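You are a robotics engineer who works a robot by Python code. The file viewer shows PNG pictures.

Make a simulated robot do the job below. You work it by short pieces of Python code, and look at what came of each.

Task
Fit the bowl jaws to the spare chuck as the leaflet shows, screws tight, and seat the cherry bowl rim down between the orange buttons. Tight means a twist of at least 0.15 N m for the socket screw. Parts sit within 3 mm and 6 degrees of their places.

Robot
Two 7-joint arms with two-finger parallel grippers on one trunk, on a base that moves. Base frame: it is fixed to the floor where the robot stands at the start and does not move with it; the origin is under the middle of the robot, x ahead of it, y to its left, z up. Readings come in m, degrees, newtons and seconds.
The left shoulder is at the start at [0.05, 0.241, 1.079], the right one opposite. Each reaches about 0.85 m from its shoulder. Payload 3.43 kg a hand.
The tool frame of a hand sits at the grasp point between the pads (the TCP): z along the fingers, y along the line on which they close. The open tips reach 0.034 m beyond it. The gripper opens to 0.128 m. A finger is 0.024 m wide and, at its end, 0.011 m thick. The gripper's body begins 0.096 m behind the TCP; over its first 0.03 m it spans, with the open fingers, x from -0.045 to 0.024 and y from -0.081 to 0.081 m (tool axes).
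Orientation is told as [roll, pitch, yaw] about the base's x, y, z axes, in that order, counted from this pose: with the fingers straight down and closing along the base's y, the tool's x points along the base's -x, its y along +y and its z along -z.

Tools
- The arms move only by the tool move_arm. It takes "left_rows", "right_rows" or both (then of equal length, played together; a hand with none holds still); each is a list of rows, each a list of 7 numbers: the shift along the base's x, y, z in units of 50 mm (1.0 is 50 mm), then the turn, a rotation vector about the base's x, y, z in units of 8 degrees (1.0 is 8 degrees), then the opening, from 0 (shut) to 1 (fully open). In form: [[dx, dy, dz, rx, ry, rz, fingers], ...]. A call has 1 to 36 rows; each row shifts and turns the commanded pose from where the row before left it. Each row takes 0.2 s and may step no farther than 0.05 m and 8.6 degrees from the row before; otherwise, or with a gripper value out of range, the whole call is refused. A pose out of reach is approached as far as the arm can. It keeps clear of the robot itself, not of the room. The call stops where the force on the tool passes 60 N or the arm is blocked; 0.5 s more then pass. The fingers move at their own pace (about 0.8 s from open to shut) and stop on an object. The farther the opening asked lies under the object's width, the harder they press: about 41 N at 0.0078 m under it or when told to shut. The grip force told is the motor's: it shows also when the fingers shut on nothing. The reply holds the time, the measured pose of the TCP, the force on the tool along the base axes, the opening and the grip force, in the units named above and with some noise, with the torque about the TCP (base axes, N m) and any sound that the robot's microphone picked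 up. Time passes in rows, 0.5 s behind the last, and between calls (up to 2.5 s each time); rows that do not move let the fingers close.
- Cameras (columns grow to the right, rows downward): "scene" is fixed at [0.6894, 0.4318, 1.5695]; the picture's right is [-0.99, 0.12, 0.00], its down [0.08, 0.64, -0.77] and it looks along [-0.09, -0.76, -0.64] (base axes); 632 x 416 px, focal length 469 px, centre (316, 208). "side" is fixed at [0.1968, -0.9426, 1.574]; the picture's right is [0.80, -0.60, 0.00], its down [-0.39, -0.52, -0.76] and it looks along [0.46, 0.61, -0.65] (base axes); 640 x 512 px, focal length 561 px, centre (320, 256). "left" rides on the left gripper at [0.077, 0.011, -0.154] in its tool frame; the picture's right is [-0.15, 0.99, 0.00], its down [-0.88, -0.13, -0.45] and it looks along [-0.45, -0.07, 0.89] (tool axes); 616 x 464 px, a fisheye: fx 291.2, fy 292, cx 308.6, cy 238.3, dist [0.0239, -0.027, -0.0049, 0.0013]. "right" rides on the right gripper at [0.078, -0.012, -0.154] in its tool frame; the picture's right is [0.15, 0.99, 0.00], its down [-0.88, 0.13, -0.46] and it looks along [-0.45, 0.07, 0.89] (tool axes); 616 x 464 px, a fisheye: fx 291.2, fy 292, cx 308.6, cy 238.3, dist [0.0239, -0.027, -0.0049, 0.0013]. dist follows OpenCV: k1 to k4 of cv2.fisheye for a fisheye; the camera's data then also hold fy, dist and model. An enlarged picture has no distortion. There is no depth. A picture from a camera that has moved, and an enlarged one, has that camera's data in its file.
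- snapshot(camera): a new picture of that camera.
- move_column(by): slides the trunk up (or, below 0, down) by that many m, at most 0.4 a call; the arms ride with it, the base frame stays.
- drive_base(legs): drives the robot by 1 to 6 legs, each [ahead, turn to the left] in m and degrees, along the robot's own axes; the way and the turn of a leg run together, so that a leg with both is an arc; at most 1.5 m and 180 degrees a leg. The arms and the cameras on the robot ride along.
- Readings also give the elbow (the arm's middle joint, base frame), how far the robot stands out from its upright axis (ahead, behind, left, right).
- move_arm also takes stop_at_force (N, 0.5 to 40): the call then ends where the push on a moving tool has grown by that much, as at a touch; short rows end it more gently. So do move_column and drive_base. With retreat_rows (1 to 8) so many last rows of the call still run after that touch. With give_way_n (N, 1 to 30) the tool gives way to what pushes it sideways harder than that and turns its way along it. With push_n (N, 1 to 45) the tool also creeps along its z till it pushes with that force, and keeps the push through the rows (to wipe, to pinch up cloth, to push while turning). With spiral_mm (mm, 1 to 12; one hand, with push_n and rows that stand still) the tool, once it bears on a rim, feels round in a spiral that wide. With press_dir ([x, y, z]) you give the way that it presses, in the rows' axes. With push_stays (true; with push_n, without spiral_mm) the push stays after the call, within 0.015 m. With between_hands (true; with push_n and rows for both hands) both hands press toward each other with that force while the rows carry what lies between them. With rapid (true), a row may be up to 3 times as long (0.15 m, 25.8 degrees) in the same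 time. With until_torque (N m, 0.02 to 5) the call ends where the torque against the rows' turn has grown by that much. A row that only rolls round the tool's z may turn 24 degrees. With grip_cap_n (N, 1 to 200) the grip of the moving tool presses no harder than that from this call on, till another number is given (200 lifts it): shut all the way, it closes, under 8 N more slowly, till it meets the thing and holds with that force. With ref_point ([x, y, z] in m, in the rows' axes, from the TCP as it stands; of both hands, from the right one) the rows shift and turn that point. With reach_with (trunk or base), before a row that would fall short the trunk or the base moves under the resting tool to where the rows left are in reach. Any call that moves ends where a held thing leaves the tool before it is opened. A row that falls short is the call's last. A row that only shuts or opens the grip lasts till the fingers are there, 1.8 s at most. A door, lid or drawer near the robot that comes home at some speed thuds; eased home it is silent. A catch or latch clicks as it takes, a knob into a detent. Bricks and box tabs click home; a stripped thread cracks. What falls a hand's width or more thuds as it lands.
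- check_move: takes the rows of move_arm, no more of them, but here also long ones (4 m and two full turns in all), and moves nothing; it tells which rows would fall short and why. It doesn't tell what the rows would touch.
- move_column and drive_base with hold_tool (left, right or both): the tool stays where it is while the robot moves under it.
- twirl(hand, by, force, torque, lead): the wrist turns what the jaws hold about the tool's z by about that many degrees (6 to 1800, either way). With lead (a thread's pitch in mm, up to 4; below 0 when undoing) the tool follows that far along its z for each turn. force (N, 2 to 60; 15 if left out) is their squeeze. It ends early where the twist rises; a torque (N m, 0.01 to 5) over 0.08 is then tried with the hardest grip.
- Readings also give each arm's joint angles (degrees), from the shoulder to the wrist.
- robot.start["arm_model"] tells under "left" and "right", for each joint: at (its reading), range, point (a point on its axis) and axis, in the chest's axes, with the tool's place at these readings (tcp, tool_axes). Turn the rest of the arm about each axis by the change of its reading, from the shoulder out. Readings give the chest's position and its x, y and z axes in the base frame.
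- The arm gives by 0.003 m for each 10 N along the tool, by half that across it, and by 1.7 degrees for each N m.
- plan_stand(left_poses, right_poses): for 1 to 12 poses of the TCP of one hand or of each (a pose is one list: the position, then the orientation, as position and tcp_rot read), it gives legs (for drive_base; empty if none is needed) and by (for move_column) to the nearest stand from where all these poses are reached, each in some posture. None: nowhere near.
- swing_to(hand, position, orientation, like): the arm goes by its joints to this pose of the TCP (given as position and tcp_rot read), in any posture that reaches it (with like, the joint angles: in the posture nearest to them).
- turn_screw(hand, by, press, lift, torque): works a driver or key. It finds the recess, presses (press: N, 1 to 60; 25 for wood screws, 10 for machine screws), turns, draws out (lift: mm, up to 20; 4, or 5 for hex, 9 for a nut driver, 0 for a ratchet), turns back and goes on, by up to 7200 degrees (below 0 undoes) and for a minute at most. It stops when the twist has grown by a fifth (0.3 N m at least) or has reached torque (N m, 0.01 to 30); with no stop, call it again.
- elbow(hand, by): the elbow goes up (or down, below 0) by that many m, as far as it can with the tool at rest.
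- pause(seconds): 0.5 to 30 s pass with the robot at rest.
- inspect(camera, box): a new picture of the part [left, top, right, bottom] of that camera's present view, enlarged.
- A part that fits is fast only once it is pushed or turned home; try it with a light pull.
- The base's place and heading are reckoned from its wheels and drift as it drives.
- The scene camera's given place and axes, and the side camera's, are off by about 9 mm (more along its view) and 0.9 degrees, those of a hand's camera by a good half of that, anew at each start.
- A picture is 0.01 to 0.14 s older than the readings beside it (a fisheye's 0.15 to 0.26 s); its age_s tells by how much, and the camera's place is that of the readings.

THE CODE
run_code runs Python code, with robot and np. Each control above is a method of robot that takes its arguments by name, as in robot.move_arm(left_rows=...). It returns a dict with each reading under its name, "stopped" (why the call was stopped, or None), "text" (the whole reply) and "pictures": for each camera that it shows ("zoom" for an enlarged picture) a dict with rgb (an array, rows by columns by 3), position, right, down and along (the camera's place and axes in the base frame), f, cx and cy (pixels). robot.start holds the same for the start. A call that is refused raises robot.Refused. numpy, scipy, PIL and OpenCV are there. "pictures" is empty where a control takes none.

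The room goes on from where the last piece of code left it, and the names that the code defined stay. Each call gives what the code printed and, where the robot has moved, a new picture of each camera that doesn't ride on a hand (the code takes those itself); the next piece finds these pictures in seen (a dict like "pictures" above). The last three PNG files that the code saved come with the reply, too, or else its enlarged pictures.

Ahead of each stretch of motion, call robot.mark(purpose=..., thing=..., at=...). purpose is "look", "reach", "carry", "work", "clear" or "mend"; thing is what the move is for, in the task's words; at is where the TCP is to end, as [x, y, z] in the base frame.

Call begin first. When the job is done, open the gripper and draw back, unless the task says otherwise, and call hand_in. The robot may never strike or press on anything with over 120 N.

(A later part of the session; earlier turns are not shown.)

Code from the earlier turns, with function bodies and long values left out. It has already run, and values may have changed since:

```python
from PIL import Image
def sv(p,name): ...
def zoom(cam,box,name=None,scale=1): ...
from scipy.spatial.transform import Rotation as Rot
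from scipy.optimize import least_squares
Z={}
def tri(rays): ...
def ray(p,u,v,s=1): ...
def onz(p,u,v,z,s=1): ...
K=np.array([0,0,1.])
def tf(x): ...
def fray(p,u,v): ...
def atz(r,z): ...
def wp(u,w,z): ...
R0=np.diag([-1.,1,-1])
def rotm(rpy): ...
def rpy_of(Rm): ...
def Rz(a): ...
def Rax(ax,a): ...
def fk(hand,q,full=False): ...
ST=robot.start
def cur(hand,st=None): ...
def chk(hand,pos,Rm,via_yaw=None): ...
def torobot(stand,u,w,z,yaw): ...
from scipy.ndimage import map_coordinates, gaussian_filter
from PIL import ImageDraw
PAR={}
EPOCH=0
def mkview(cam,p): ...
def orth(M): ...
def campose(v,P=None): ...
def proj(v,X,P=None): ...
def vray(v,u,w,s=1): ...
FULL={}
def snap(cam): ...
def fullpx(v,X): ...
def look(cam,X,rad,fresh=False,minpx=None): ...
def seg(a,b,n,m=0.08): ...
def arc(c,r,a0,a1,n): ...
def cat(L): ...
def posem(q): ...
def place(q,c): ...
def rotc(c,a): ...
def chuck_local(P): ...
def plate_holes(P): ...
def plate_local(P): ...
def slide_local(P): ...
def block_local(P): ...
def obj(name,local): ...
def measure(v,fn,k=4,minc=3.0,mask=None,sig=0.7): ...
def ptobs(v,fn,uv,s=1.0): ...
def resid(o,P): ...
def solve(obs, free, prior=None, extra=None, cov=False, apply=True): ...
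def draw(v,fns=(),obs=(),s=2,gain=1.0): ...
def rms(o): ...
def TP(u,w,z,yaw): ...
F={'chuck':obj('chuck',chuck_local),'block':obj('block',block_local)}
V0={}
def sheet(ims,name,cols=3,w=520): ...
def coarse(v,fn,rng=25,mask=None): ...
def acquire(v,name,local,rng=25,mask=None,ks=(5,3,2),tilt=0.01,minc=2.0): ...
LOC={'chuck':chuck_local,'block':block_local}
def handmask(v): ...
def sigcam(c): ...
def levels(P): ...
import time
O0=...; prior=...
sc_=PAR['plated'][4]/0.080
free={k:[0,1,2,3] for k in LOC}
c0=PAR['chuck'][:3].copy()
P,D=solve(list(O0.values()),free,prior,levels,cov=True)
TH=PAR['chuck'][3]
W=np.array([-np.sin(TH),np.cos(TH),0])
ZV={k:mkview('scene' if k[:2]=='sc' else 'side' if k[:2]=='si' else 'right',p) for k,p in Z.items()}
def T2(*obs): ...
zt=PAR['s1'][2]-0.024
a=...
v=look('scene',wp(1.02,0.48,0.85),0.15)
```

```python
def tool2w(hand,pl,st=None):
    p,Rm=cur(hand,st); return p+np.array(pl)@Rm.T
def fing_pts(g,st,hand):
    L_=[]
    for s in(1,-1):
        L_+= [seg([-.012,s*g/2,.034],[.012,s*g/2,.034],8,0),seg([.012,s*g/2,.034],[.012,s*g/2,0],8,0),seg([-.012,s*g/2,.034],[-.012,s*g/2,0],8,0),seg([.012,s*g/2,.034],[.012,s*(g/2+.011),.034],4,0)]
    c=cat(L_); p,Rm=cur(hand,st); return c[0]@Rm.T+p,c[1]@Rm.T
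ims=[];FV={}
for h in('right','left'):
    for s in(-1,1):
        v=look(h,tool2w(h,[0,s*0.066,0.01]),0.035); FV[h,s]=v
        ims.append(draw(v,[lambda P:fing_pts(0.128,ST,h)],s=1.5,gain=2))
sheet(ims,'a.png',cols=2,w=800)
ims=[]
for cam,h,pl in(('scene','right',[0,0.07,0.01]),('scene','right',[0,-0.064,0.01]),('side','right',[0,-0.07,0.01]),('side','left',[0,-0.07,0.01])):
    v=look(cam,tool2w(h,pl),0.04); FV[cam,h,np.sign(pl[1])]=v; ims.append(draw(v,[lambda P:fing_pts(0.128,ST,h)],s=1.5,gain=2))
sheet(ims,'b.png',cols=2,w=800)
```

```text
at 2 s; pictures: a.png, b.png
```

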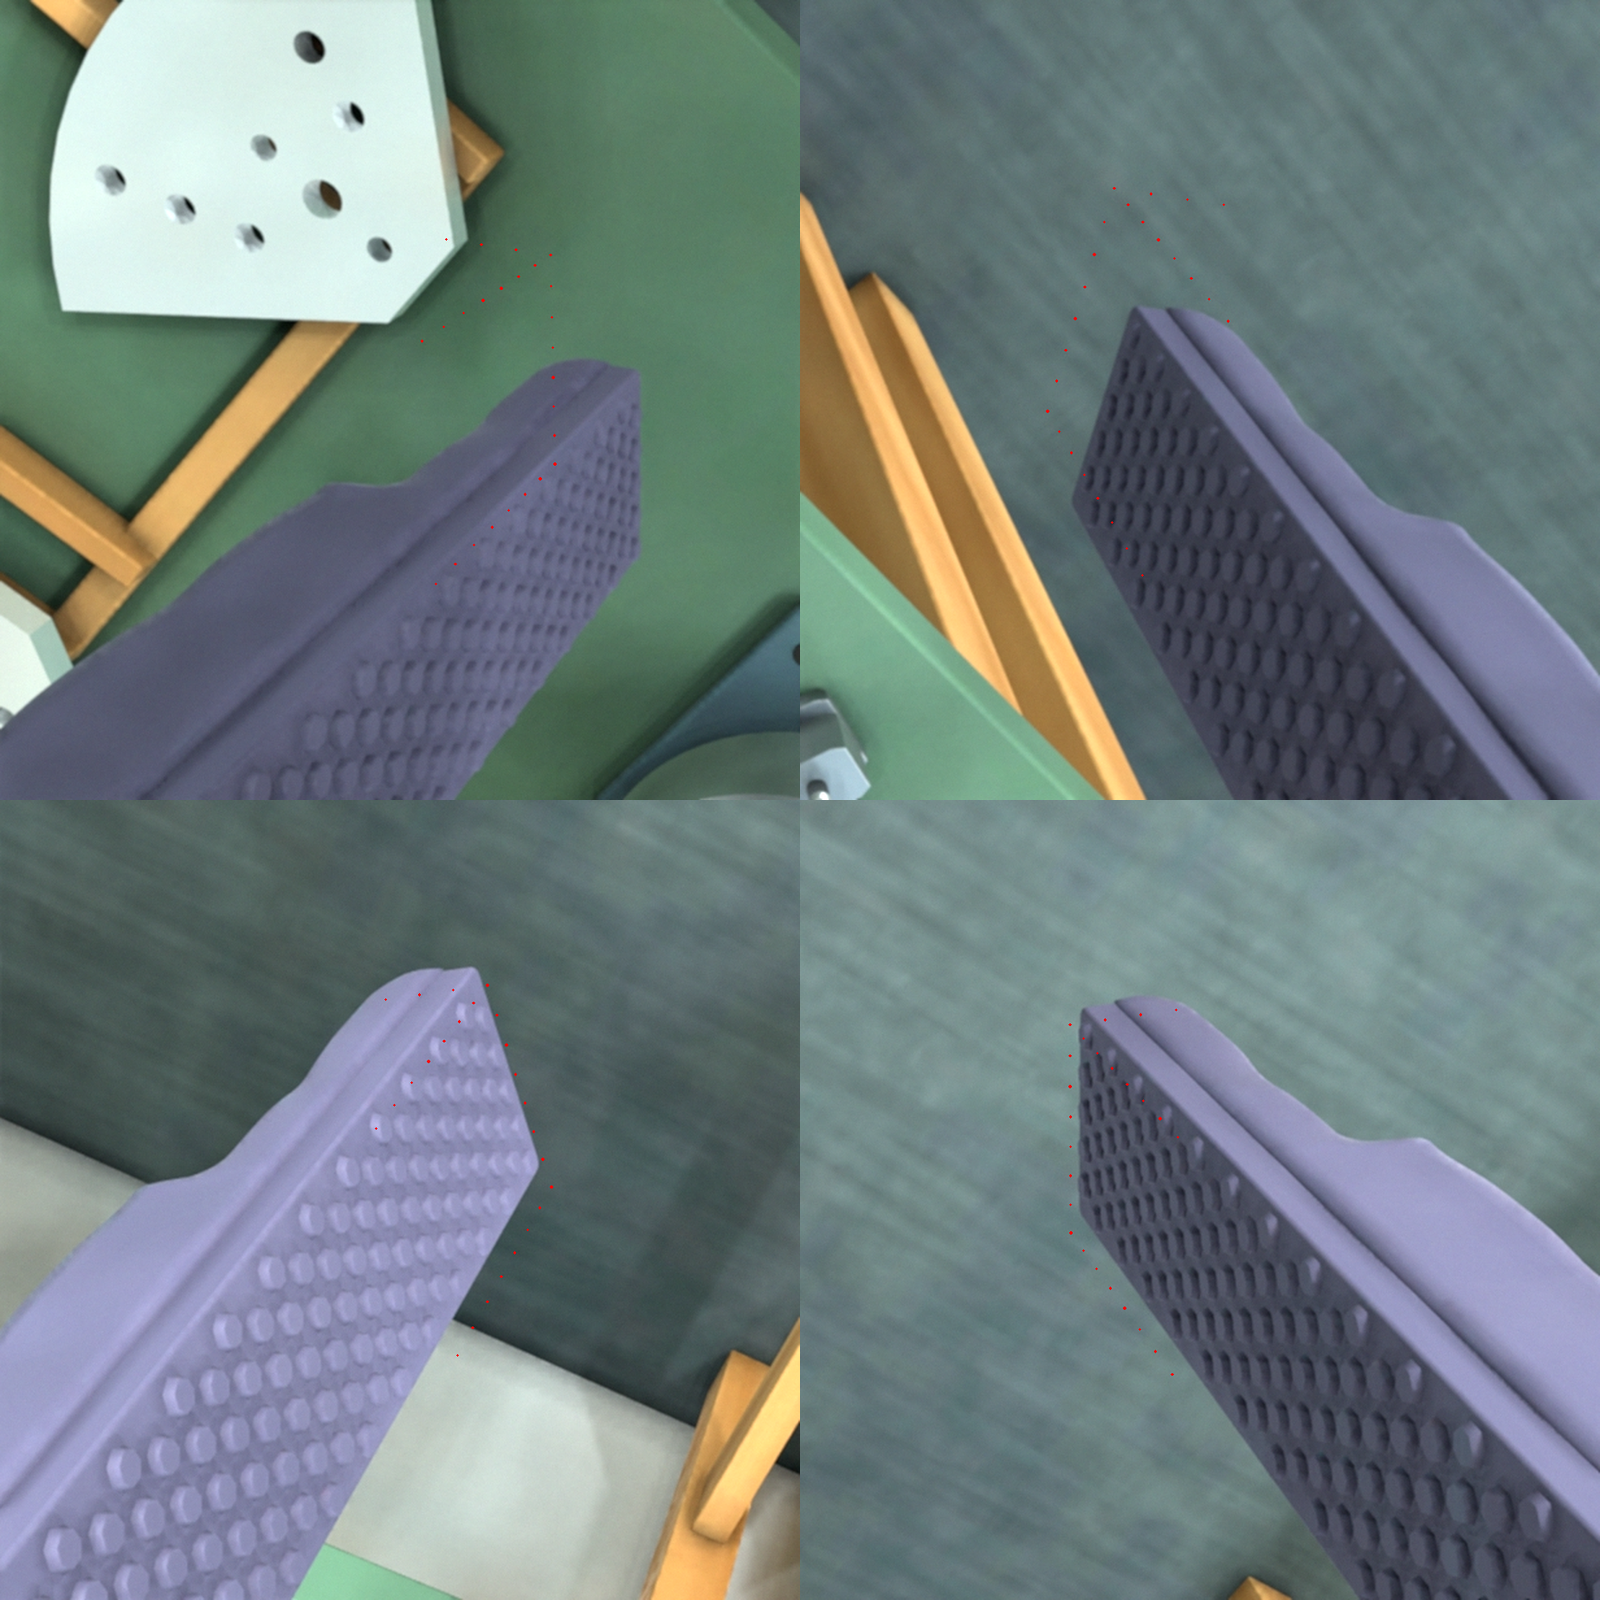

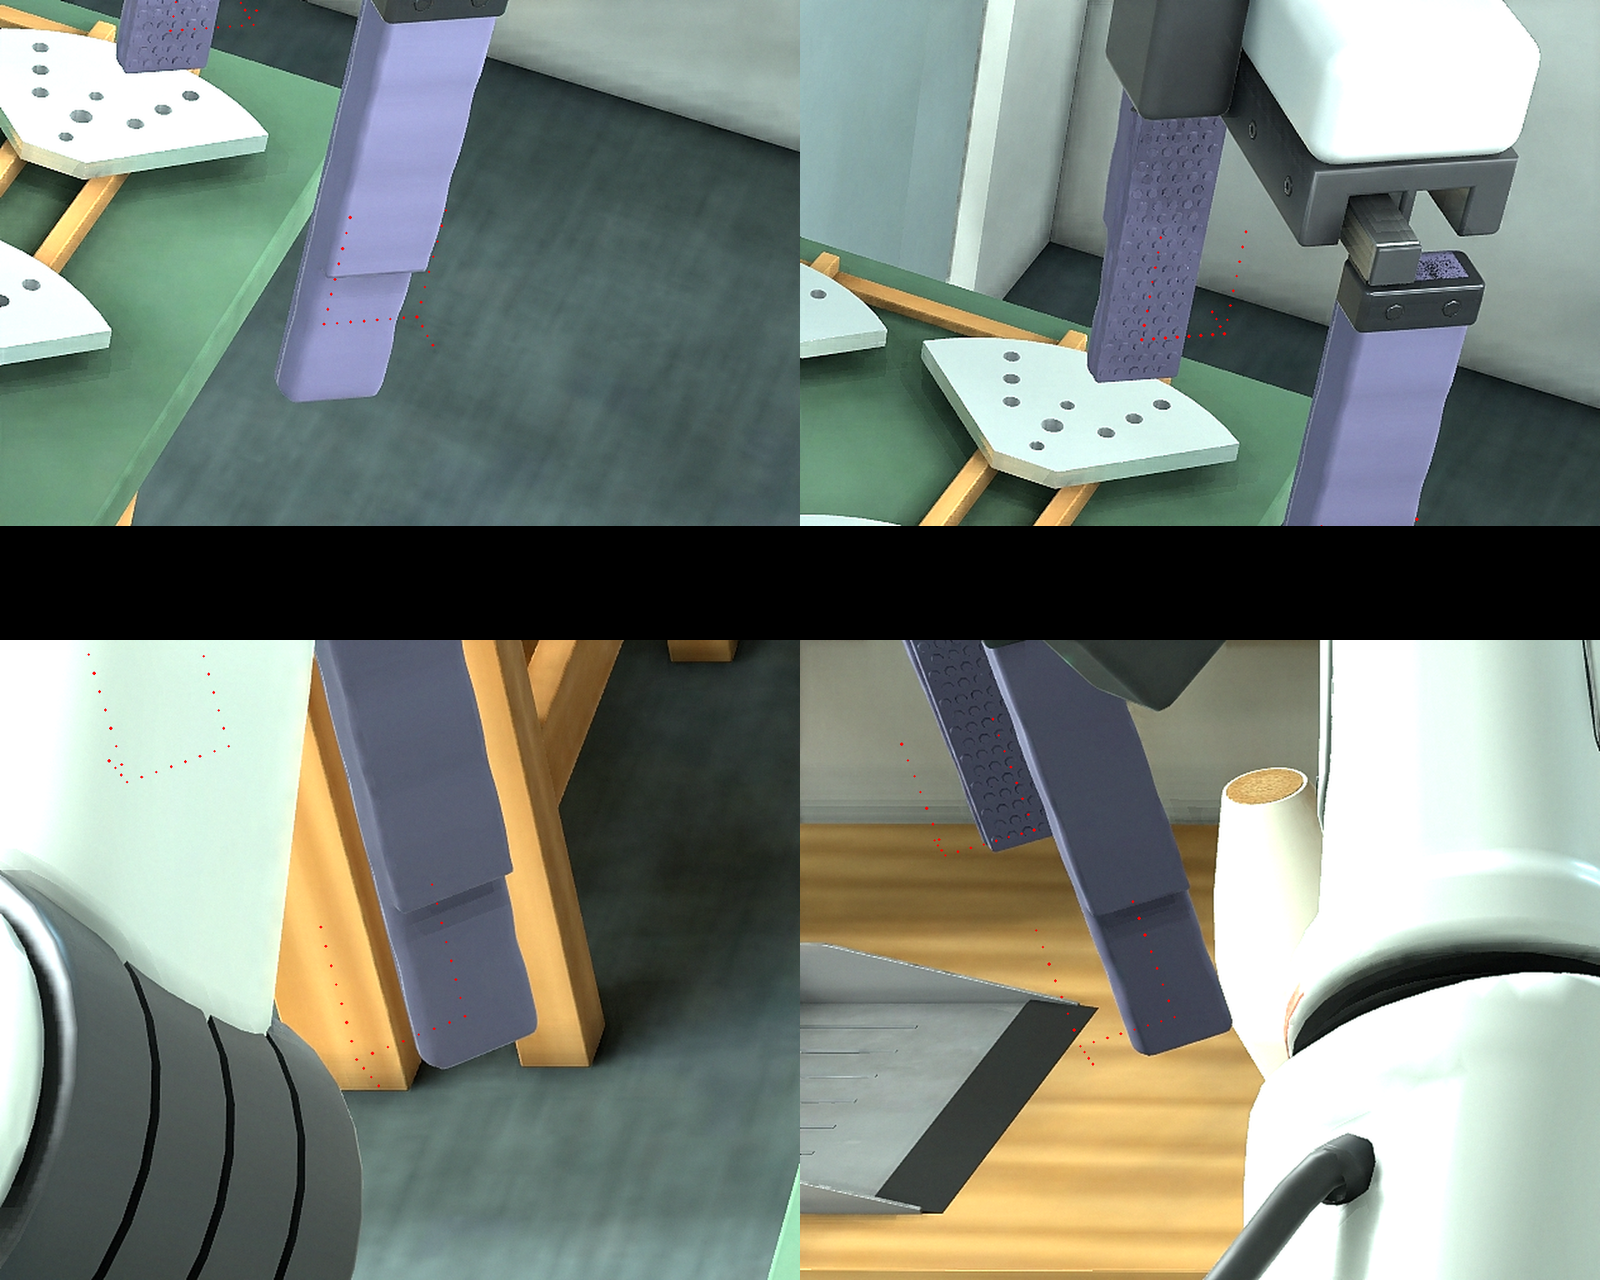

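```python
PAR['fing']=np.array([0.012,0.034,0.0])
def tipfn(h,sx,sy,st,g=None):
    p,Rm=cur(h,st); g=g or st[h+'_finger_gap']
    return lambda P: p+Rm@np.array([sx*P['fing'][0],sy*(g/2+P['fing'][2]),P['fing'][1]])
OF=[]
for h,s,sx,uv in [('right',-1,1,(639,371)),('right',-1,-1,(639,553)),('right',1,1,(337,307)),('right',1,-1,(272,502)),('left',-1,1,(476,167)),('left',-1,-1,(539,365)),('left',1,1,(283,210)),('left',1,-1,(279,412))]:
    OF.append(ptobs(FV[h,s],tipfn(h,sx,s,ST),np.array(uv)*616/800,s=2))
OF.append(ptobs(FV['scene','right',-1],tipfn('right',-1,-1,ST),np.array((298,382))*632/800,s=3))
OF.append(ptobs(FV['scene','right',-1],tipfn('right',1,-1,ST),np.array((379,378))*632/800,s=3))
OF.append(ptobs(FV['side','left',-1],tipfn('left',1,1,ST),np.array((193,211))*640/800,s=3))
for o in OF: o['s0']=o['s']; o['s']=60
PAR['scale']=np.array([1.0])
def scaled(local): return lambda P:(lambda c:(c[0]*P['scale'][0],c[1]))(local(P))
for o in O0.values(): o['fn']=obj(o['name'],scaled(o['local']))
free.update({'scale':None,'cam_left':None,'fing':None})
prior={'cam_'+c:(np.zeros(6),sigcam(c)) for c in('scene','side','right','left')}; prior['fing']=(np.array([.012,.034,0]),np.array([.0004,.0007,.0004]))
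for s_ in(30,8,None):
    for o in OF: o['s']=s_ or o['s0']
    P,D=solve(list(O0.values())+OF,free,prior,levels,cov=True)
print([resid(o,PAR).round(1) for o in OF])
print({k:rms(o)[1] for k,o in O0.items()})
TH=PAR['chuck'][3]; U=np.array([np.cos(TH),np.sin(TH),0]); W=np.array([-np.sin(TH),np.cos(TH),0]); print(np.degrees(TH))
for k in free:
    if k in LOC: print(k,tf(PAR[k][:3]),np.degrees(PAR[k][3]-TH),np.degrees(PAR[k][4:]))
    else: print(k,PAR[k]*1000,D[k]*1000)
```

```text
[array([ 0.3, -0.3]), array([-0.1,  0.7]), array([-1.5, -1.2]), array([ 1.2, -0.2]), array([0.3, 0.3]), array([-0.2, -0. ]), array([-1.3, -0.9]), array([1.2, 0.7]), array([ 1.2, -1.4]), array([ 0.7, -2.8]), array([ 1.2, -0. ])]
{('scene', 'chuck'): 0.17, ('scene', 'block'): 0.11, ('scene', 'pA'): 0.09, ('scene', 'pB'): 0.11, ('scene', 'pC'): 0.13, ('scene', 'pD'): 0.13, ('scene', 's1'): 0.1, ('scene', 's2'): 0.11, ('scene', 's3'): 0.14, ('side', 'chuck'): 0.24, ('side', 'block'): 0.21, ('side', 'pA'): 0.14, ('side', 'pB'): 0.16, ('side', 'pC'): 0.17, ('side', 'pD'): 0.16, ('side', 's1'): 0.16, ('side', 's2'): 0.15, ('side', 's3'): 0.17, ('side', 's4'): 0.19, ('right', 'chuck'): 0.39, ('right', 'pA'): 0.27, ('right', 'pB'): 0.33, ('right', 's1'): 0.22}
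-37.94724645588584
chuck [0.6234 0.1498 0.9242] 0.0 [0. 0.]
block [0.6631 0.3886 0.8652] 0.0017666335241321922 [0. 0.]
pA [ 0.5647 -0.0432  0.8693] -90.6061492048387 [0. 0.]
pB [ 0.5567 -0.1786  0.8693] -90.01999362728071 [0. 0.]
pC [ 0.7    -0.1786  0.8692] -90.02670898989919 [0. 0.]
pD [ 0.7303 -0.045   0.8676] -0.12237098572935123 [7.2153 9.291 ]
s1 [0.5259 0.2766 0.8693] -11.884290220259834 [0. 0.]
s2 [0.5507 0.4286 0.8693] -13.843782898912572 [0. 0.]
s3 [0.6433 0.0168 0.8691] -7.453797378941999 [0. 0.]
s4 [0.9547 0.0212 0.8692] -27.24412345208024 [0. 0.]
cam_scene [ 7.4382 -5.8834 19.3089 -6.6149 -0.6105 -0.0135] [1.8916 0.9378 3.9335 0.3279 1.2782 1.093 ]
cam_side [-3.463   2.0919  0.558   7.5521 -4.9141  4.6135] [1.7888 1.0629 4.3302 0.2639 1.2818 1.087 ]
cam_right [ 0.9575  0.639  -1.083   5.7632  5.7658 -3.4876] [0.2284 0.3647 1.0093 0.5409 0.8583 1.4796]
scale [994.8229] [5.1947]
cam_left [-0.1291  1.3735  2.8191 -2.0721  1.3023 -3.6064] [1.1959 1.139  1.1149 5.4677 5.3626 2.1037]
fing [11.5366 34.0045  0.2108] [0.1141 0.6799 0.2749]
at 2 s; pictures: none, as the robot has not moved
```

```python
PAR['scale']=np.array([1.0]); free.pop('scale')
for o in O0.values(): o['fn']=obj(o['name'],o['local'])
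P,D=solve(list(O0.values())+OF,free,prior,levels,cov=True)
TH=PAR['chuck'][3]; U=np.array([np.cos(TH),np.sin(TH),0]); W=np.array([-np.sin(TH),np.cos(TH),0]); print(np.degrees(TH))
for k in free:
    if k in LOC: print(k,tf(PAR[k][:3]),np.degrees(PAR[k][3]-TH),np.degrees(PAR[k][4:]))
    else: print(k,PAR[k]*1000,D[k]*1000)
zt=PAR['s1'][2]-0.020
print('front',tf(atz(vray(ZV['si_bl'],163,240,2),zt)),'back',tf(atz(vray(ZV['si_key'],1050,440,2),zt)))
print('leg',tf(atz(vray(FULL['scene'],391,362),0)))
print('key ends',T2(('sc_bowl',406,405),('si_key',276,142)),T2(('sc_bowl',620,228),('si_key',311,450)),'bowl foot',T2(('sc_bowl',639,120),('si_bowl',667,319)))
# gripper body extents in tool frame, from the scene camera
v=FV['scene','right',-1]; p,Rm=cur('right')
def ontool(v,uv,s,axis,val,hand='right'):
    p,Rm=cur(hand); o,d=vray(v,uv[0],uv[1],s); o=(o-p)@Rm; d=d@Rm; return o+d*(val-o[axis])/d[axis]
for nm,uv in [('rail lo -x',(1303-800,246)),('rail lo +x',(1497-800,235)),('carr',(1357-800,331)),('carr',(1480-800,323))]:
    print(nm,ontool(v,uv,800/632,0,-0.024 if '-x' in nm else 0.024),ontool(v,uv,800/632,2,-0.096))
v=ZV['sc_gr']
for nm,uv,y in [('cam',(842,307),-0.0),('cam',(878,262),0),('cam',(822,228),-0.025),('wristtop',(632,42),0),('wristtop',(770,52),0),('ring',(560,290),0),('ring',(742,300),0),('box',(525,470),0.02),('box',(520,368),0.02)]:
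    print(nm,ontool(v,uv,2,1,y))
```

```text
-37.97114443208093
chuck [0.6245 0.1505 0.923 ] 0.0 [0. 0.]
block [0.6645 0.3905 0.8636] 0.0018365741851628637 [0. 0.]
pA [ 0.5655 -0.0435  0.8678] -90.60609008738412 [0. 0.]
pB [ 0.5575 -0.1797  0.8678] -90.01988847193964 [0. 0.]
pC [ 0.7015 -0.1797  0.8677] -90.02635580985982 [0. 0.]
pD [ 0.732  -0.0453  0.8661] -0.12243058140843824 [7.2188 9.2876]
s1 [0.5265 0.2779 0.8677] -11.88399969083015 [0. 0.]
s2 [0.5514 0.4306 0.8677] -13.843409721821565 [0. 0.]
s3 [0.6446 0.0167 0.8676] -7.453199268393356 [0. 0.]
s4 [0.9576 0.0212 0.8677] -27.243178883337 [0. 0.]
cam_scene [ 5.872  -5.3696 15.456  -6.6198 -0.2994  0.259 ] [1.0772 0.8239 0.646  0.3276 1.2562 1.072 ]
cam_side [-2.1191  2.8735 -3.6444  7.5469 -4.5832  4.8711] [1.2427 0.745  0.7944 0.2635 1.2547 1.0695]
cam_right [ 0.9975  0.6662 -1.5538  5.762   5.5642 -3.1172] [0.2275 0.3643 0.8844 0.5415 0.8441 1.451 ]
cam_left [-0.1284  1.3962  2.4187 -2.1046  1.3038 -3.6048] [1.198  1.1406 1.0345 5.4663 5.3609 2.1046]
fing [11.5638 34.0207  0.3442] [0.1112 0.6797 0.2373]
front [0.4749 0.5067 0.8477] back [1.0069 0.071  0.8477]
leg [ 0.5379 -0.2115  0.    ]
key ends (array([0.8347, 0.0406, 0.9586]), np.float64(0.63)) (array([ 0.8346, -0.039 ,  0.9583]), np.float64(0.1)) bowl foot (array([ 0.9054, -0.1496,  0.9061]), np.float64(0.01))
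rail lo -x [-0.024   0.0657 -0.0959] [-0.0241  0.0658 -0.096 ]
rail lo +x [ 0.024   0.0598 -0.0912] [ 0.0201  0.0667 -0.096 ]
carr [ 0.024   0.0064 -0.0282] [-0.0238  0.0987 -0.096 ]
carr [ 0.024   0.0627 -0.0693] [ 0.0033  0.099  -0.096 ]
cam [ 0.0834  0.     -0.1588]
cam [ 0.0932  0.     -0.1778]
cam [ 0.0796 -0.025  -0.1822]
wristtop [-0.0284  0.     -0.2688]
wristtop [ 0.0255  0.     -0.2631]
ring [-0.0389  0.     -0.1731]
ring [ 0.0391  0.     -0.1644]
box [-0.0483  0.02   -0.1029]
box [-0.0579  0.02   -0.1504]
at 2 s; pictures: none, as the robot has not moved
```

```python
def boxpts(lo,hi,st=0.008):
    g=[np.linspace(a,b,max(2,int((b-a)/st)+1)) for a,b in zip(lo,hi)]
    G=np.stack(np.meshgrid(*g,indexing='ij'),-1).reshape(-1,3)
    m=np.any(np.isclose(G,lo)|np.isclose(G,hi),1); return G[m]
def gripper_pts(hand,gap):
    cy=-0.012 if hand=='right' else 0.011; hy=max(0.067,gap/2+0.017)
    t=np.linspace(0,2*np.pi,24,endpoint=False)
    return {'body':boxpts([-.026,-hy,-.152],[.026,hy,-.096]),'box':boxpts([-.055,-.02,-.152],[-.024,.02,-.1]),'cam':boxpts([.062,cy-.018,-.19],[.105,cy+.018,-.138]),
      'wrist':np.vstack([np.c_[.043*np.cos(t),.043*np.sin(t),z+0*t] for z in np.arange(-.28,-.149,.01)]),'fing':boxpts([-.013,-gap/2-.018,-.096],[.013,gap/2+.018,0.0])}
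def dbox(X,lo,hi): return np.linalg.norm(np.maximum(np.maximum(np.array(lo)-X,X-np.array(hi)),0),axis=1)
def envd(Xw):
    c=PAR['chuck'][:3]; X=np.c_[(Xw-c)@U+0.6245,(Xw-c)@W+0.1505,Xw[:,2]-c[2]+0.923]
    a=np.array([0.783,0.85]);b=np.array([0.932,1.111]);e=(b-a)/np.linalg.norm(b-a);n=np.array([-e[1],e[0]])
    Y=np.c_[(X[:,[0,2]]-a)@e,(X[:,[0,2]]-a)@n,X[:,1]]
    return {'leaf':dbox(Y,[0,-.006,.068],[np.linalg.norm(b-a),0.002,.49]).min(),'wall':(1.012-X[:,0]).min(),
     'key':min((dbox(X,[.8347,-.039,.9585],[.8347,.041,.9585])-.0095).min(),dbox(X,[.814,-.02,.84],[.855,.021,.889]).min()),'bowl':(np.linalg.norm(X-[.905,-.15,.83],axis=1)-.08).min()}
def clear(hand,p,Rm,gap):
    out={}
    for k,G in gripper_pts(hand,gap).items():
        for e,d in envd(G@Rm.T+p).items(): out[k,e]=d
    return sorted(out.items(),key=lambda t:t[1])[:3]
def s4pose(roll,pitch,dy,off,depth=0.008):
    q=PAR['s4']; a=np.array([np.cos(q[3]),np.sin(q[3]),0]); n=np.cross(K,a)
    Rm=Rz(dy)@Rax(a,roll)@Rax(n,-pitch)@Rz(np.degrees(q[3]))@R0
    tip=q[:3]+a*off-K*depth
    return tip-Rm[:,2]*0.034,Rm
sh=wp(0.342,-0.10,1.09)
for roll in(0,5,8,12):
    best=[]
    for pitch in(-5,0,5,10,15):
        for dy in(0,8,16):
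            for off in(0,0.008):
                p,Rm=s4pose(roll,pitch,dy,off); c=clear('right',p,Rm,0.04); reach=np.linalg.norm(p-Rm[:,2]*0.236-sh)
                best.append((round(c[0][1]*1000),pitch,dy,off,round(reach,3),[(k,round(d*1000)) for k,d in c]))
    for dy in(0,8,16):
        b=sorted([x for x in best if x[2]==dy],reverse=True); print(roll,b[0]);print(roll,b[1])
```

```text
0 (0, 15, 0, 0.008, np.float64(0.581), [(('cam', 'leaf'), 0), (('wrist', 'leaf'), 0), (('body', 'leaf'), 12)])
0 (0, 15, 0, 0, np.float64(0.575), [(('wrist', 'leaf'), 0), (('cam', 'leaf'), 4), (('body', 'leaf'), 5)])
0 (0, 15, 8, 0.008, np.float64(0.575), [(('wrist', 'leaf'), 0), (('body', 'leaf'), 9), (('cam', 'leaf'), 11)])
0 (0, 15, 8, 0, np.float64(0.569), [(('wrist', 'leaf'), 0), (('body', 'leaf'), 2), (('cam', 'leaf'), 12)])
0 (1, 5, 16, 0.008, np.float64(0.613), [(('box', 'wall'), 1), (('wrist', 'leaf'), 5), (('body', 'wall'), 20)])
0 (0, 15, 16, 0.008, np.float64(0.57), [(('wrist', 'leaf'), 0), (('body', 'leaf'), 6), (('cam', 'leaf'), 25)])
5 (13, 5, 0, 0, np.float64(0.596), [(('box', 'wall'), 13), (('wrist', 'leaf'), 13), (('cam', 'leaf'), 14)])
5 (7, 10, 0, 0.008, np.float64(0.584), [(('wrist', 'leaf'), 7), (('cam', 'leaf'), 12), (('box', 'wall'), 16)])
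5 (13, 10, 8, 0.008, np.float64(0.583), [(('wrist', 'leaf'), 13), (('box', 'wall'), 16), (('body', 'leaf'), 18)])
5 (11, 5, 8, 0, np.float64(0.596), [(('box', 'wall'), 11), (('wrist', 'leaf'), 17), (('body', 'wall'), 22)])
5 (14, 10, 16, 0.008, np.float64(0.583), [(('body', 'leaf'), 14), (('box', 'wall'), 16), (('wrist', 'leaf'), 19)])
5 (11, 5, 16, 0, np.float64(0.598), [(('box', 'wall'), 11), (('body', 'leaf'), 19), (('wrist', 'leaf'), 20)])
8 (17, 10, 0, 0.008, np.float64(0.575), [(('wrist', 'leaf'), 17), (('cam', 'leaf'), 19), (('box', 'wall'), 20)])
8 (16, 5, 0, 0, np.float64(0.587), [(('box', 'wall'), 16), (('body', 'wall'), 20), (('cam', 'leaf'), 22)])
8 (17, 10, 8, 0.008, np.float64(0.576), [(('body', 'leaf'), 17), (('box', 'wall'), 18), (('wrist', 'leaf'), 23)])
8 (14, 5, 8, 0, np.float64(0.59), [(('box', 'wall'), 14), (('body', 'leaf'), 22), (('body', 'wall'), 25)])
8 (12, 10, 16, 0.008, np.float64(0.578), [(('body', 'leaf'), 12), (('box', 'wall'), 17), (('wrist', 'leaf'), 29)])
8 (12, 5, 16, 0, np.float64(0.593), [(('box', 'wall'), 12), (('body', 'leaf'), 17), (('body', 'wall'), 31)])
12 (20, 5, 0, 0, np.float64(0.576), [(('box', 'wall'), 20), (('body', 'leaf'), 24), (('body', 'wall'), 24)])
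12 (19, 10, 0, 0.008, np.float64(0.564), [(('body', 'leaf'), 19), (('box', 'wall'), 24), (('body', 'wall'), 27)])
12 (17, 5, 8, 0, np.float64(0.581), [(('box', 'wall'), 17), (('body', 'leaf'), 20), (('body', 'wall'), 28)])
12 (15, 10, 8, 0.008, np.float64(0.567), [(('body', 'leaf'), 15), (('box', 'wall'), 21), (('fing', 'wall'), 31)])
12 (14, 10, 16, 0.008, np.float64(0.571), [(('body', 'leaf'), 14), (('box', 'wall'), 19), (('fing', 'wall'), 35)])
12 (14, 5, 16, 0, np.float64(0.587), [(('box', 'wall'), 14), (('body', 'leaf'), 18), (('body', 'wall'), 33)])
at 2 s; pictures: none, as the robot has not moved
```

```python
stand=(0.238,0.126,10)
b=wp(stand[0],stand[1],0); hd=np.degrees(TH)+stand[2]
d=b[:2]-np.array(ST['robot x, y, heading'][:2]); h2=np.radians(hd/2); c=d[1]/np.sin(h2); st_=d[0]-c*np.cos(h2); al=c*h2/np.sin(h2)
print(b,hd,st_,al)
at=b+Rz(hd)@np.array(ST['right_position'])
robot.mark(purpose='reach',thing='jaw slides on the bench',at=[float(x) for x in at])
ST=robot.drive_base(legs=[[float(st_),0],[float(al),float(hd)]]); print(ST['text'])
EPOCH=1
L=robot.snapshot(camera='left')['pictures']['left']; R=robot.snapshot(camera='right')['pictures']['right']
Image.fromarray(np.hstack([L['rgb'],R['rgb']])).save('c.png')
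```

```text
[ 0.2651 -0.0471  0.    ] -27.971144432080933 0.06939967106139353 0.20103474267469756
t: 4.7
left_position: [0.6334, -0.0645, 1.0607]
left_tcp_rot: [-0.1, 0.2, -27.1]
left_ft_force: [-1.0, 0.0, 0.1]
left_torque: [0.0, 0.0, -0.01]
left_finger_gap: 0.1281
left_grasp_force: 0.0
left_joint angles: [106.8, 37.9, -65.8, 112.2, -62.2, 115.2, -96.4]
left_elbow: [0.7119, 0.1933, 1.1589]
right_position: [0.5237, -0.4007, 1.0913]
right_tcp_rot: [0.0, 0.0, -27.1]
right_ft_force: [0.5, -0.1, 0.7]
right_torque: [-0.01, 0.06, -0.01]
right_finger_gap: 0.128
right_grasp_force: 0.1
right_joint angles: [116.4, 41.3, -77.4, 98.7, -63.6, 115.2, -114.3]
right_elbow: [0.3028, -0.5543, 1.1921]
trunk travel left (down, up): [-0.25, 0.151]
robot x, y, heading: [0.2607, -0.0455, -27.1]
stands out: [0.44, 0.28, 0.485, 0.498]
chest position: [0.2605, -0.0483, 1.0789]
chest axes: [[0.8899, -0.4562, -0.0001], [0.4562, 0.8899, 0.0001], [0.0001, -0.0001, 1.0]]
at 5 s; pictures: scene, side, c.png
```

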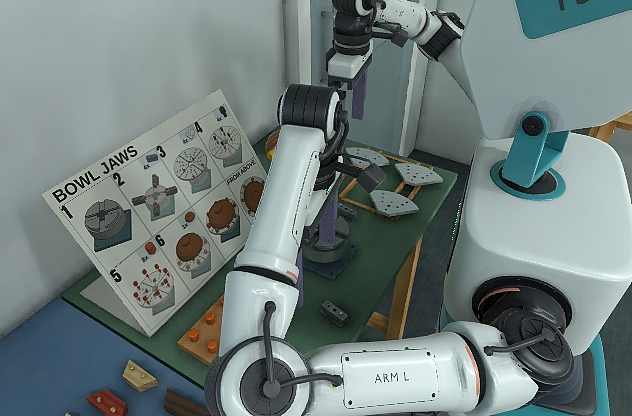

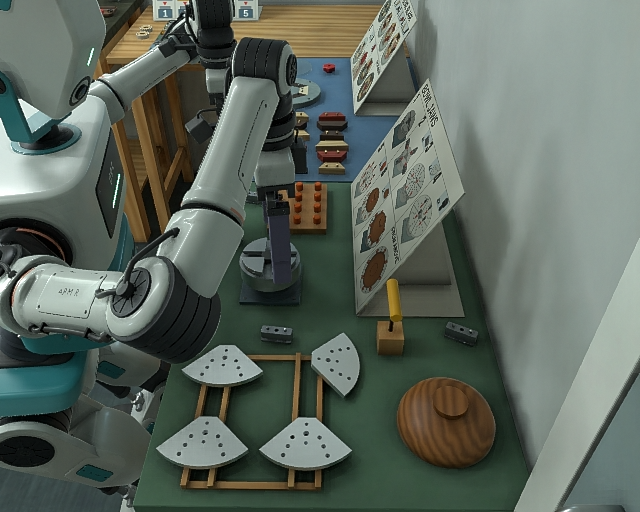

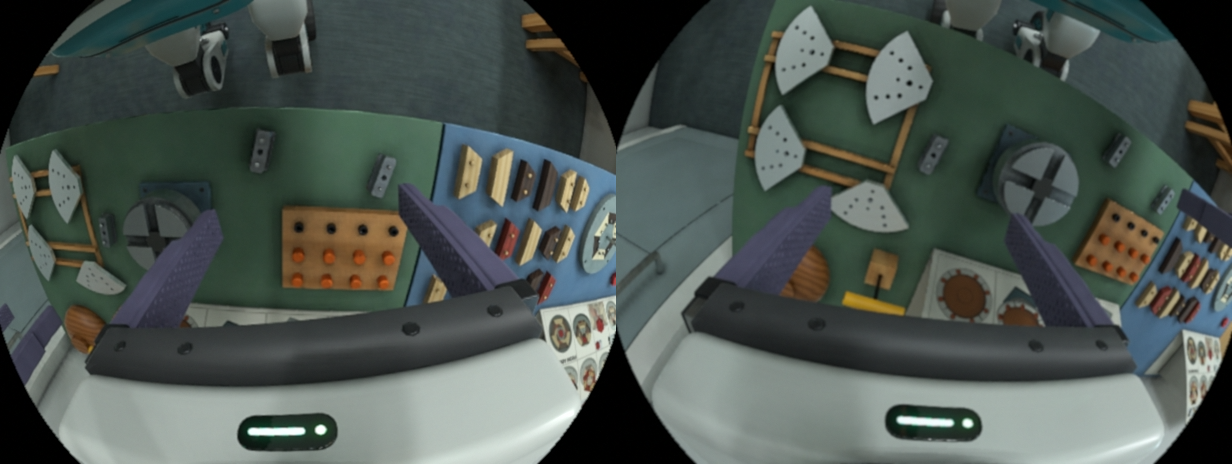

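```python
REL=[]
def rel(h,v,st=None):
    p,Rm=cur(h,st); Ro=orth(v['Rc']); x=(v['pos']-p)@Rm; rv=Rot.from_matrix(Rm.T@Ro).as_rotvec(degrees=True); REL.append((h,p,Rm,x,Rm.T@Ro)); return x*1000,rv
for h in('left','right'): print(h,rel(h,FV[h,1],robot.start),rel(h,snap(h)))
V1={}
for k,rad in [('chuck',0.07),('pA',0.075),('pB',0.075),('pC',0.075),('pD',0.075),('s1',0.04),('s2',0.04),('s3',0.04),('block',0.11)]: V1['right',k]=look('right',PAR[k][:3],rad)
for k,rad in [('chuck',0.07),('pA',0.075),('s1',0.04),('s2',0.04),('s3',0.04),('block',0.11)]: V1['left',k]=look('left',PAR[k][:3],rad)
for cam,nm in(('left','a.png'),('right','b.png')):
    sheet([draw(v,[F[k]],s=1) for (c,k),v in V1.items() if c==cam],nm,cols=3)
```

```text
left (array([  76.8688,   11.8313, -153.987 ]), array([-20.1059, -23.1798,  96.3491])) (array([  78.0561,   10.9499, -153.2478]), array([-20.1943, -23.336 ,  96.3694]))
right (array([  76.1193,  -10.9672, -153.1   ]), array([-22.4008, -19.2966,  80.0404])) (array([  77.6848,   -9.5358, -154.5   ]), array([-22.3128, -19.2975,  79.9609]))
at 5 s; pictures: a.png, b.png
```

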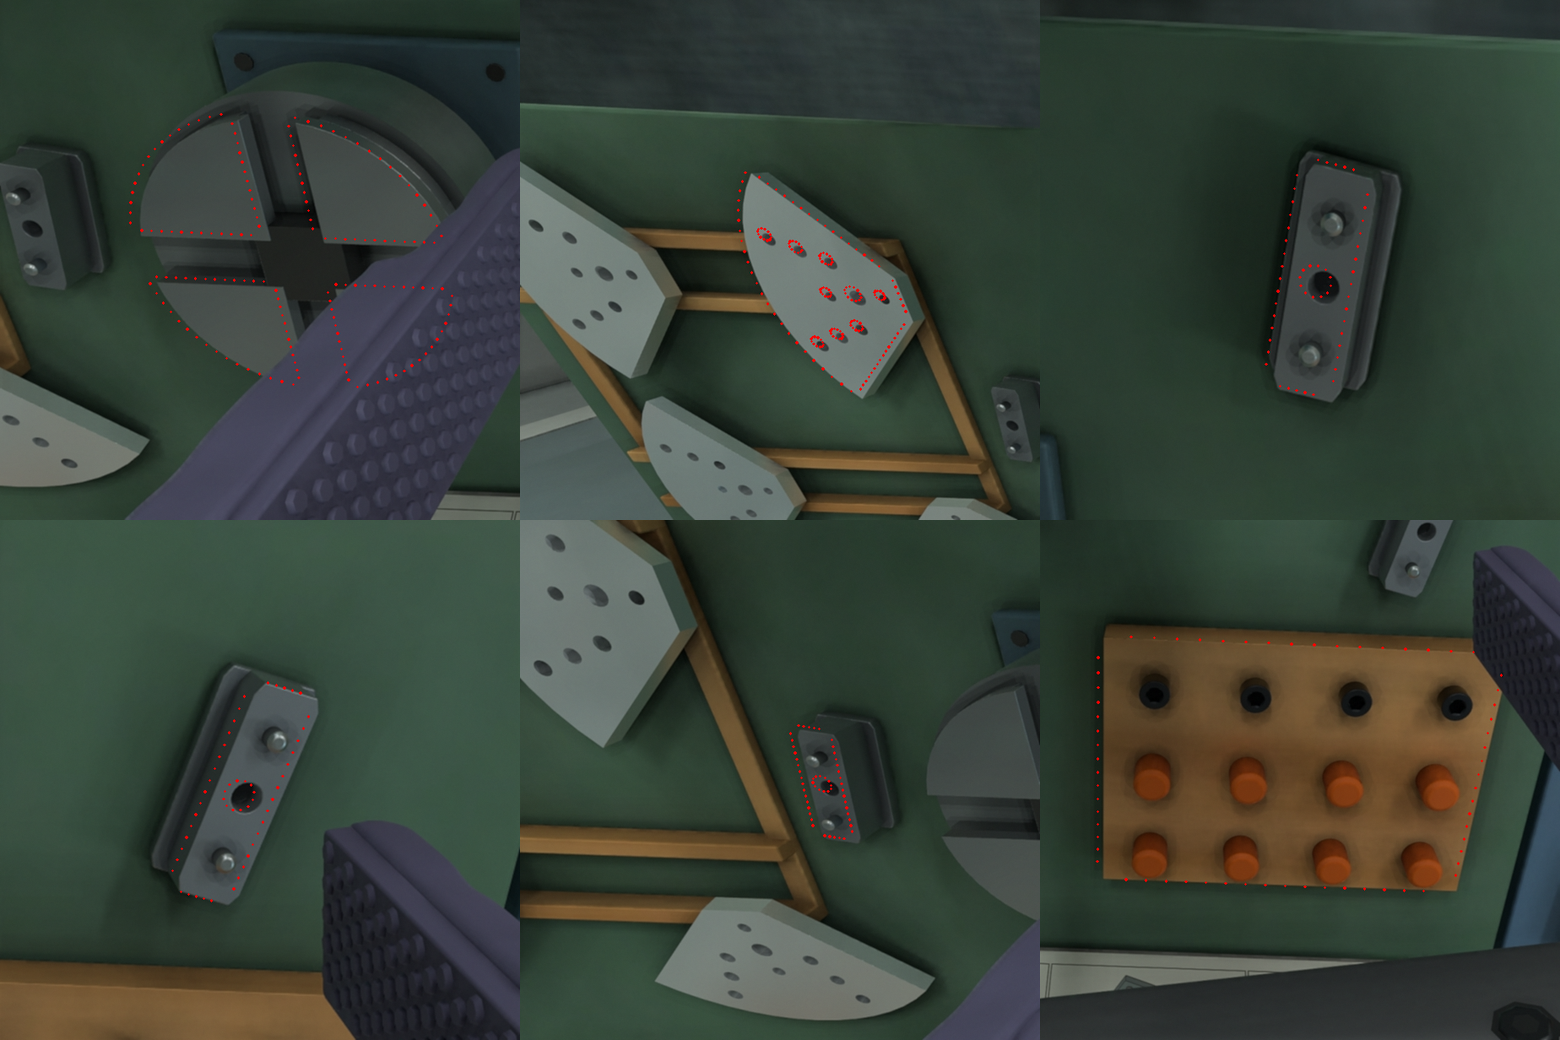

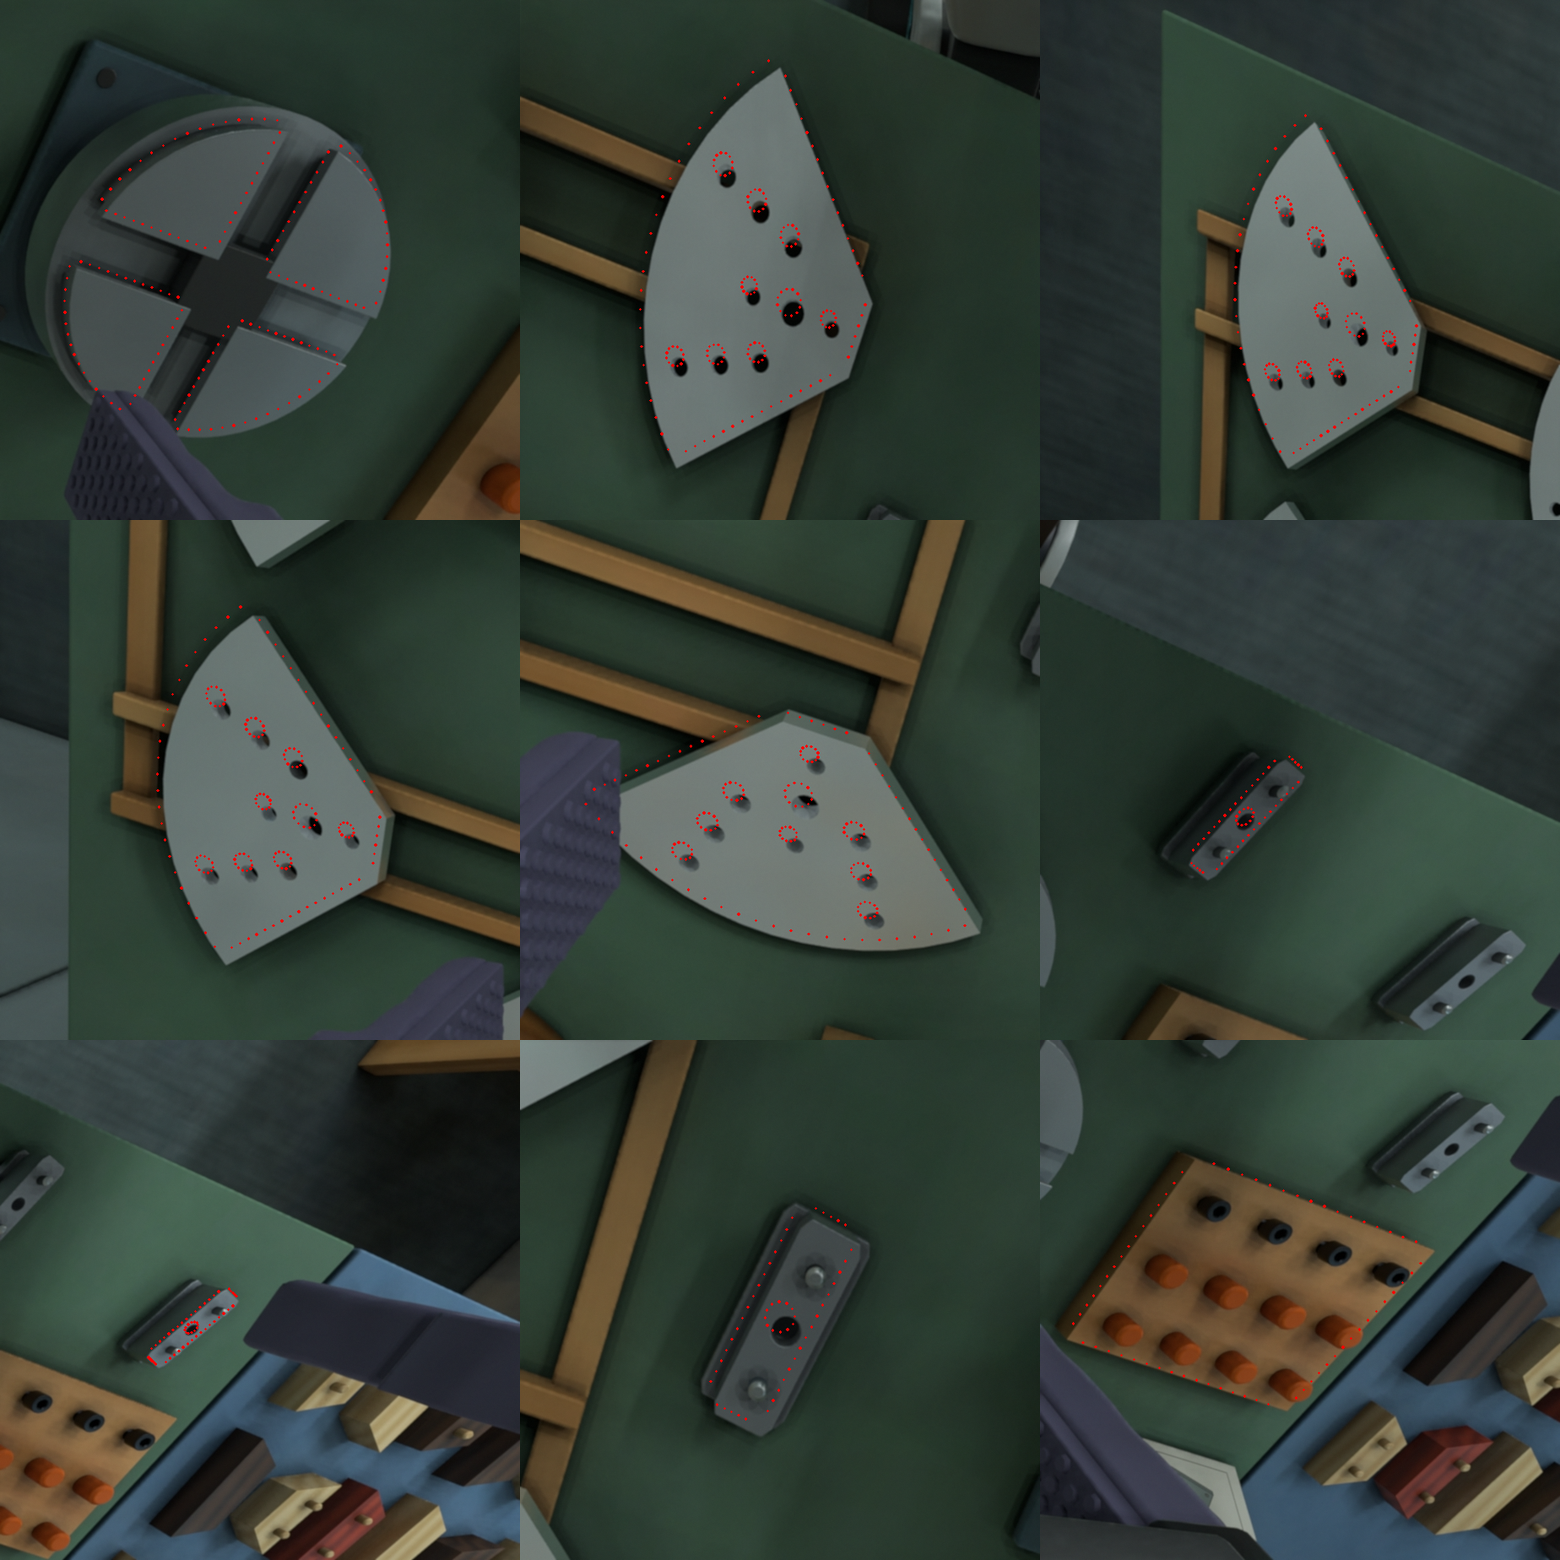

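```python
from scipy.ndimage import binary_dilation, binary_opening
def handmask(v):
    if v['cam'] not in('left','right'): return None
    if 'pm' not in v:
        im=gaussian_filter(v['rgb'].astype(float),(2,2,0)); pm=(im[...,2]>im[...,1]*1.17+2)&(im[...,0]>im[...,1]*0.93)
        v['pm']=binary_dilation(binary_opening(pm,iterations=4),iterations=7)
    def m(X,p):
        a=(p[:,0]-v['cx'])/v['f']; b=(p[:,1]-v['cy'])/v['f']; H,Wd=v['pm'].shape
        body=(b>0.27+(0.13 if v['cam']=='right' else -0.13)*a)&(np.abs(a)<1.4)
        return ~body&~v['pm'][np.clip(p[:,1].astype(int),0,H-1),np.clip(p[:,0].astype(int),0,Wd-1)]
    return m
MR={h:Rot.from_matrix([r[4] for r in REL if r[0]==h]).mean().as_matrix() for h in('left','right')}
PAR['m_left']=np.array([.077,.011,-.154]); PAR['m_right']=np.array([.078,-.012,-.154])
def toolpose(v,P=None):
    P=P or PAR; h=v['cam']; Rm=orth(v['Rc'])@MR[h].T; return v['pos']-Rm@P['m_'+h],Rm
def tipfn(v,sx,sy,g):
    def fn(P):
        p,Rm=toolpose(v,P); return p+Rm@np.array([sx*P['fing'][0],sy*(g/2+P['fing'][2]),P['fing'][1]])
    return fn
OF=[]
for h,s,sx,uv in [('right',-1,1,(639,371)),('right',-1,-1,(639,553)),('right',1,1,(337,307)),('right',1,-1,(272,502)),('left',-1,1,(476,167)),('left',-1,-1,(539,365)),('left',1,1,(283,210)),('left',1,-1,(279,412))]:
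    v=dict(FV[h,s]); v['epoch']=1; OF.append(ptobs(v,tipfn(v,sx,s,0.128),np.array(uv)*616/800,s=2))
O1={key:acquire(v,key[1],LOC[key[1]],rng=25,mask=handmask(v)) for key,v in V1.items()}
print({k:o['ownrms'] for k,o in O1.items()})
PAR['odo0']=np.zeros(6)
free={k:[0,1,2,3] for k in LOC}; free['pD']=None
free.update({'cam_scene':None,'cam_side':None,'cam_right':None,'cam_left':None,'odo0':[0,1,5],'fing':None,'m_left':None,'m_right':None,'scale':None})
prior={'cam_'+c:(np.zeros(6),sigcam(c)) for c in('scene','side','right','left')}; prior['fing']=(np.array([.012,.034,0]),np.array([.0004,.0003,.0004]))
prior['m_left']=(np.array([.077,.011,-.154]),0.0005); prior['m_right']=(np.array([.078,-.012,-.154]),0.0005)
allO=list(O0.values())+list(O1.values())
for o in allO: o['fn']=obj(o['name'],scaled(o['local']))
for s_ in(10,2,0.5):
    for o in O1.values(): o['s']=s_
    t0=time.time(); P,D=solve(allO+OF,free,prior,levels,cov=True); print(time.time()-t0)
print([resid(o,PAR).round(1) for o in OF])
print({k:rms(o)[1] for k,o in O0.items()});print({k:rms(o)[1] for k,o in O1.items()})
def settable():
    global TH,U,W
    TH=PAR['chuck'][3]; U=np.array([np.cos(TH),np.sin(TH),0]); W=np.array([-np.sin(TH),np.cos(TH),0])
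def report(free,D):
    for k in free:
        if k in LOC: print(k,tf(PAR[k][:3]),np.round(np.degrees(PAR[k][3]-TH),2),np.degrees(PAR[k][4:]),'sd',np.round(D[k]*1000,2))
        else: print(k,np.round(PAR[k]*1000,2),'sd',np.round(D[k]*1000,2))
settable(); print(np.degrees(TH)); report(free,D)
```

```text
{('right', 'chuck'): (153, 0.33), ('right', 'pA'): (162, 0.45), ('right', 'pB'): (168, 0.32), ('right', 'pC'): (166, 0.28), ('right', 'pD'): (161, 0.12), ('right', 's1'): (54, 0.06), ('right', 's2'): (54, 0.12), ('right', 's3'): (54, 0.1), ('right', 'block'): (62, 0.06), ('left', 'chuck'): (105, 0.16), ('left', 'pA'): (170, 0.2), ('left', 's1'): (54, 0.14), ('left', 's2'): (54, 0.11), ('left', 's3'): (54, 0.15), ('left', 'block'): (62, 0.06)}
23.700042724609375
10.66549825668335
19.8291118144989
[array([-0.1, -0.6]), array([-0.6,  0.3]), array([-2.8, -0.4]), array([-0.2,  0.4]), array([-0.9, -0.4]), array([-1., -1.]), array([-0.8, -0.8]), array([1.2, 0.6])]
{('scene', 'chuck'): 0.18, ('scene', 'block'): 0.13, ('scene', 'pA'): 0.1, ('scene', 'pB'): 0.19, ('scene', 'pC'): 0.18, ('scene', 'pD'): 0.15, ('scene', 's1'): 0.17, ('scene', 's2'): 0.11, ('scene', 's3'): 0.15, ('side', 'chuck'): 0.31, ('side', 'block'): 0.32, ('side', 'pA'): 0.13, ('side', 'pB'): 0.19, ('side', 'pC'): 0.16, ('side', 'pD'): 0.17, ('side', 's1'): 0.29, ('side', 's2'): 0.18, ('side', 's3'): 0.23, ('side', 's4'): 0.19, ('right', 'chuck'): 1.15, ('right', 'pA'): 0.25, ('right', 'pB'): 0.54, ('right', 's1'): 0.32}
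{('right', 'chuck'): 0.54, ('right', 'pA'): 0.57, ('right', 'pB'): 0.39, ('right', 'pC'): 0.4, ('right', 'pD'): 0.21, ('right', 's1'): 0.22, ('right', 's2'): 0.43, ('right', 's3'): 0.3, ('right', 'block'): 0.45, ('left', 'chuck'): 0.2, ('left', 'pA'): 0.22, ('left', 's1'): 0.25, ('left', 's2'): 0.31, ('left', 's3'): 0.31, ('left', 'block'): 0.1}
-37.64512131006424
chuck [0.629  0.1518 0.9224] 0.0 [0. 0.] sd [0.53 0.43 1.22 1.26]
block [0.669  0.3909 0.8629] -0.02 [0. 0.] sd [0.69 0.52 1.27 1.29]
pA [ 0.5701 -0.0415  0.8676] -90.63 [0. 0.] sd [0.61 0.56 1.26 1.26]
pB [ 0.562  -0.1771  0.8677] -90.04 [0. 0.] sd [0.74 0.72 1.26 1.28]
pC [ 0.7056 -0.1773  0.8678] -90.04 [0. 0.] sd [0.7  0.81 1.26 1.29]
pD [ 0.7361 -0.0434  0.866 ] -0.18 [7.0489 9.2869] sd [0.61 0.66 1.26 1.3  0.69 0.73]
s1 [0.5316 0.2788 0.867 ] -11.93 [0. 0.] sd [0.55 0.47 1.26 1.54]
s2 [0.5565 0.431  0.8668] -13.86 [0. 0.] sd [0.67 0.61 1.26 1.67]
s3 [0.649  0.0185 0.8674] -7.46 [0. 0.] sd [0.56 0.53 1.26 1.62]
s4 [0.9612 0.0234 0.8671] -27.19 [0. 0.] sd [0.81 0.83 1.27 3.  ]
cam_scene [ 5.11 -1.26 16.26 -5.21 -0.77  0.22] sd [1.   0.99 1.47 0.21 0.96 0.81]
cam_side [-3.5  -0.91  2.59  5.8  -4.13  3.86] sd [1.44 0.92 2.03 0.2  0.95 0.81]
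cam_right [ 3.03  2.04  1.35  5.09  6.3  -3.91] sd [0.51 0.44 1.25 0.22 0.57 1.09]
cam_left [ 1.34  0.44  4.5  -8.93  2.25 -4.57] sd [0.52 0.45 1.25 0.35 0.6  1.08]
odo0 [ 4.28 -1.53  0.    0.    0.    4.67] sd [0.51 0.52 0.12]
fing [11.47 33.92 -0.14] sd [0.12 0.3  0.37]
m_left [  77.92   10.45 -153.99] sd [0.42 0.48 0.42]
m_right [  77.85  -13.23 -153.8 ] sd [0.41 0.48 0.42]
scale [996.86] sd [1.9]
at 5 s; pictures: none, as the robot has not moved
```

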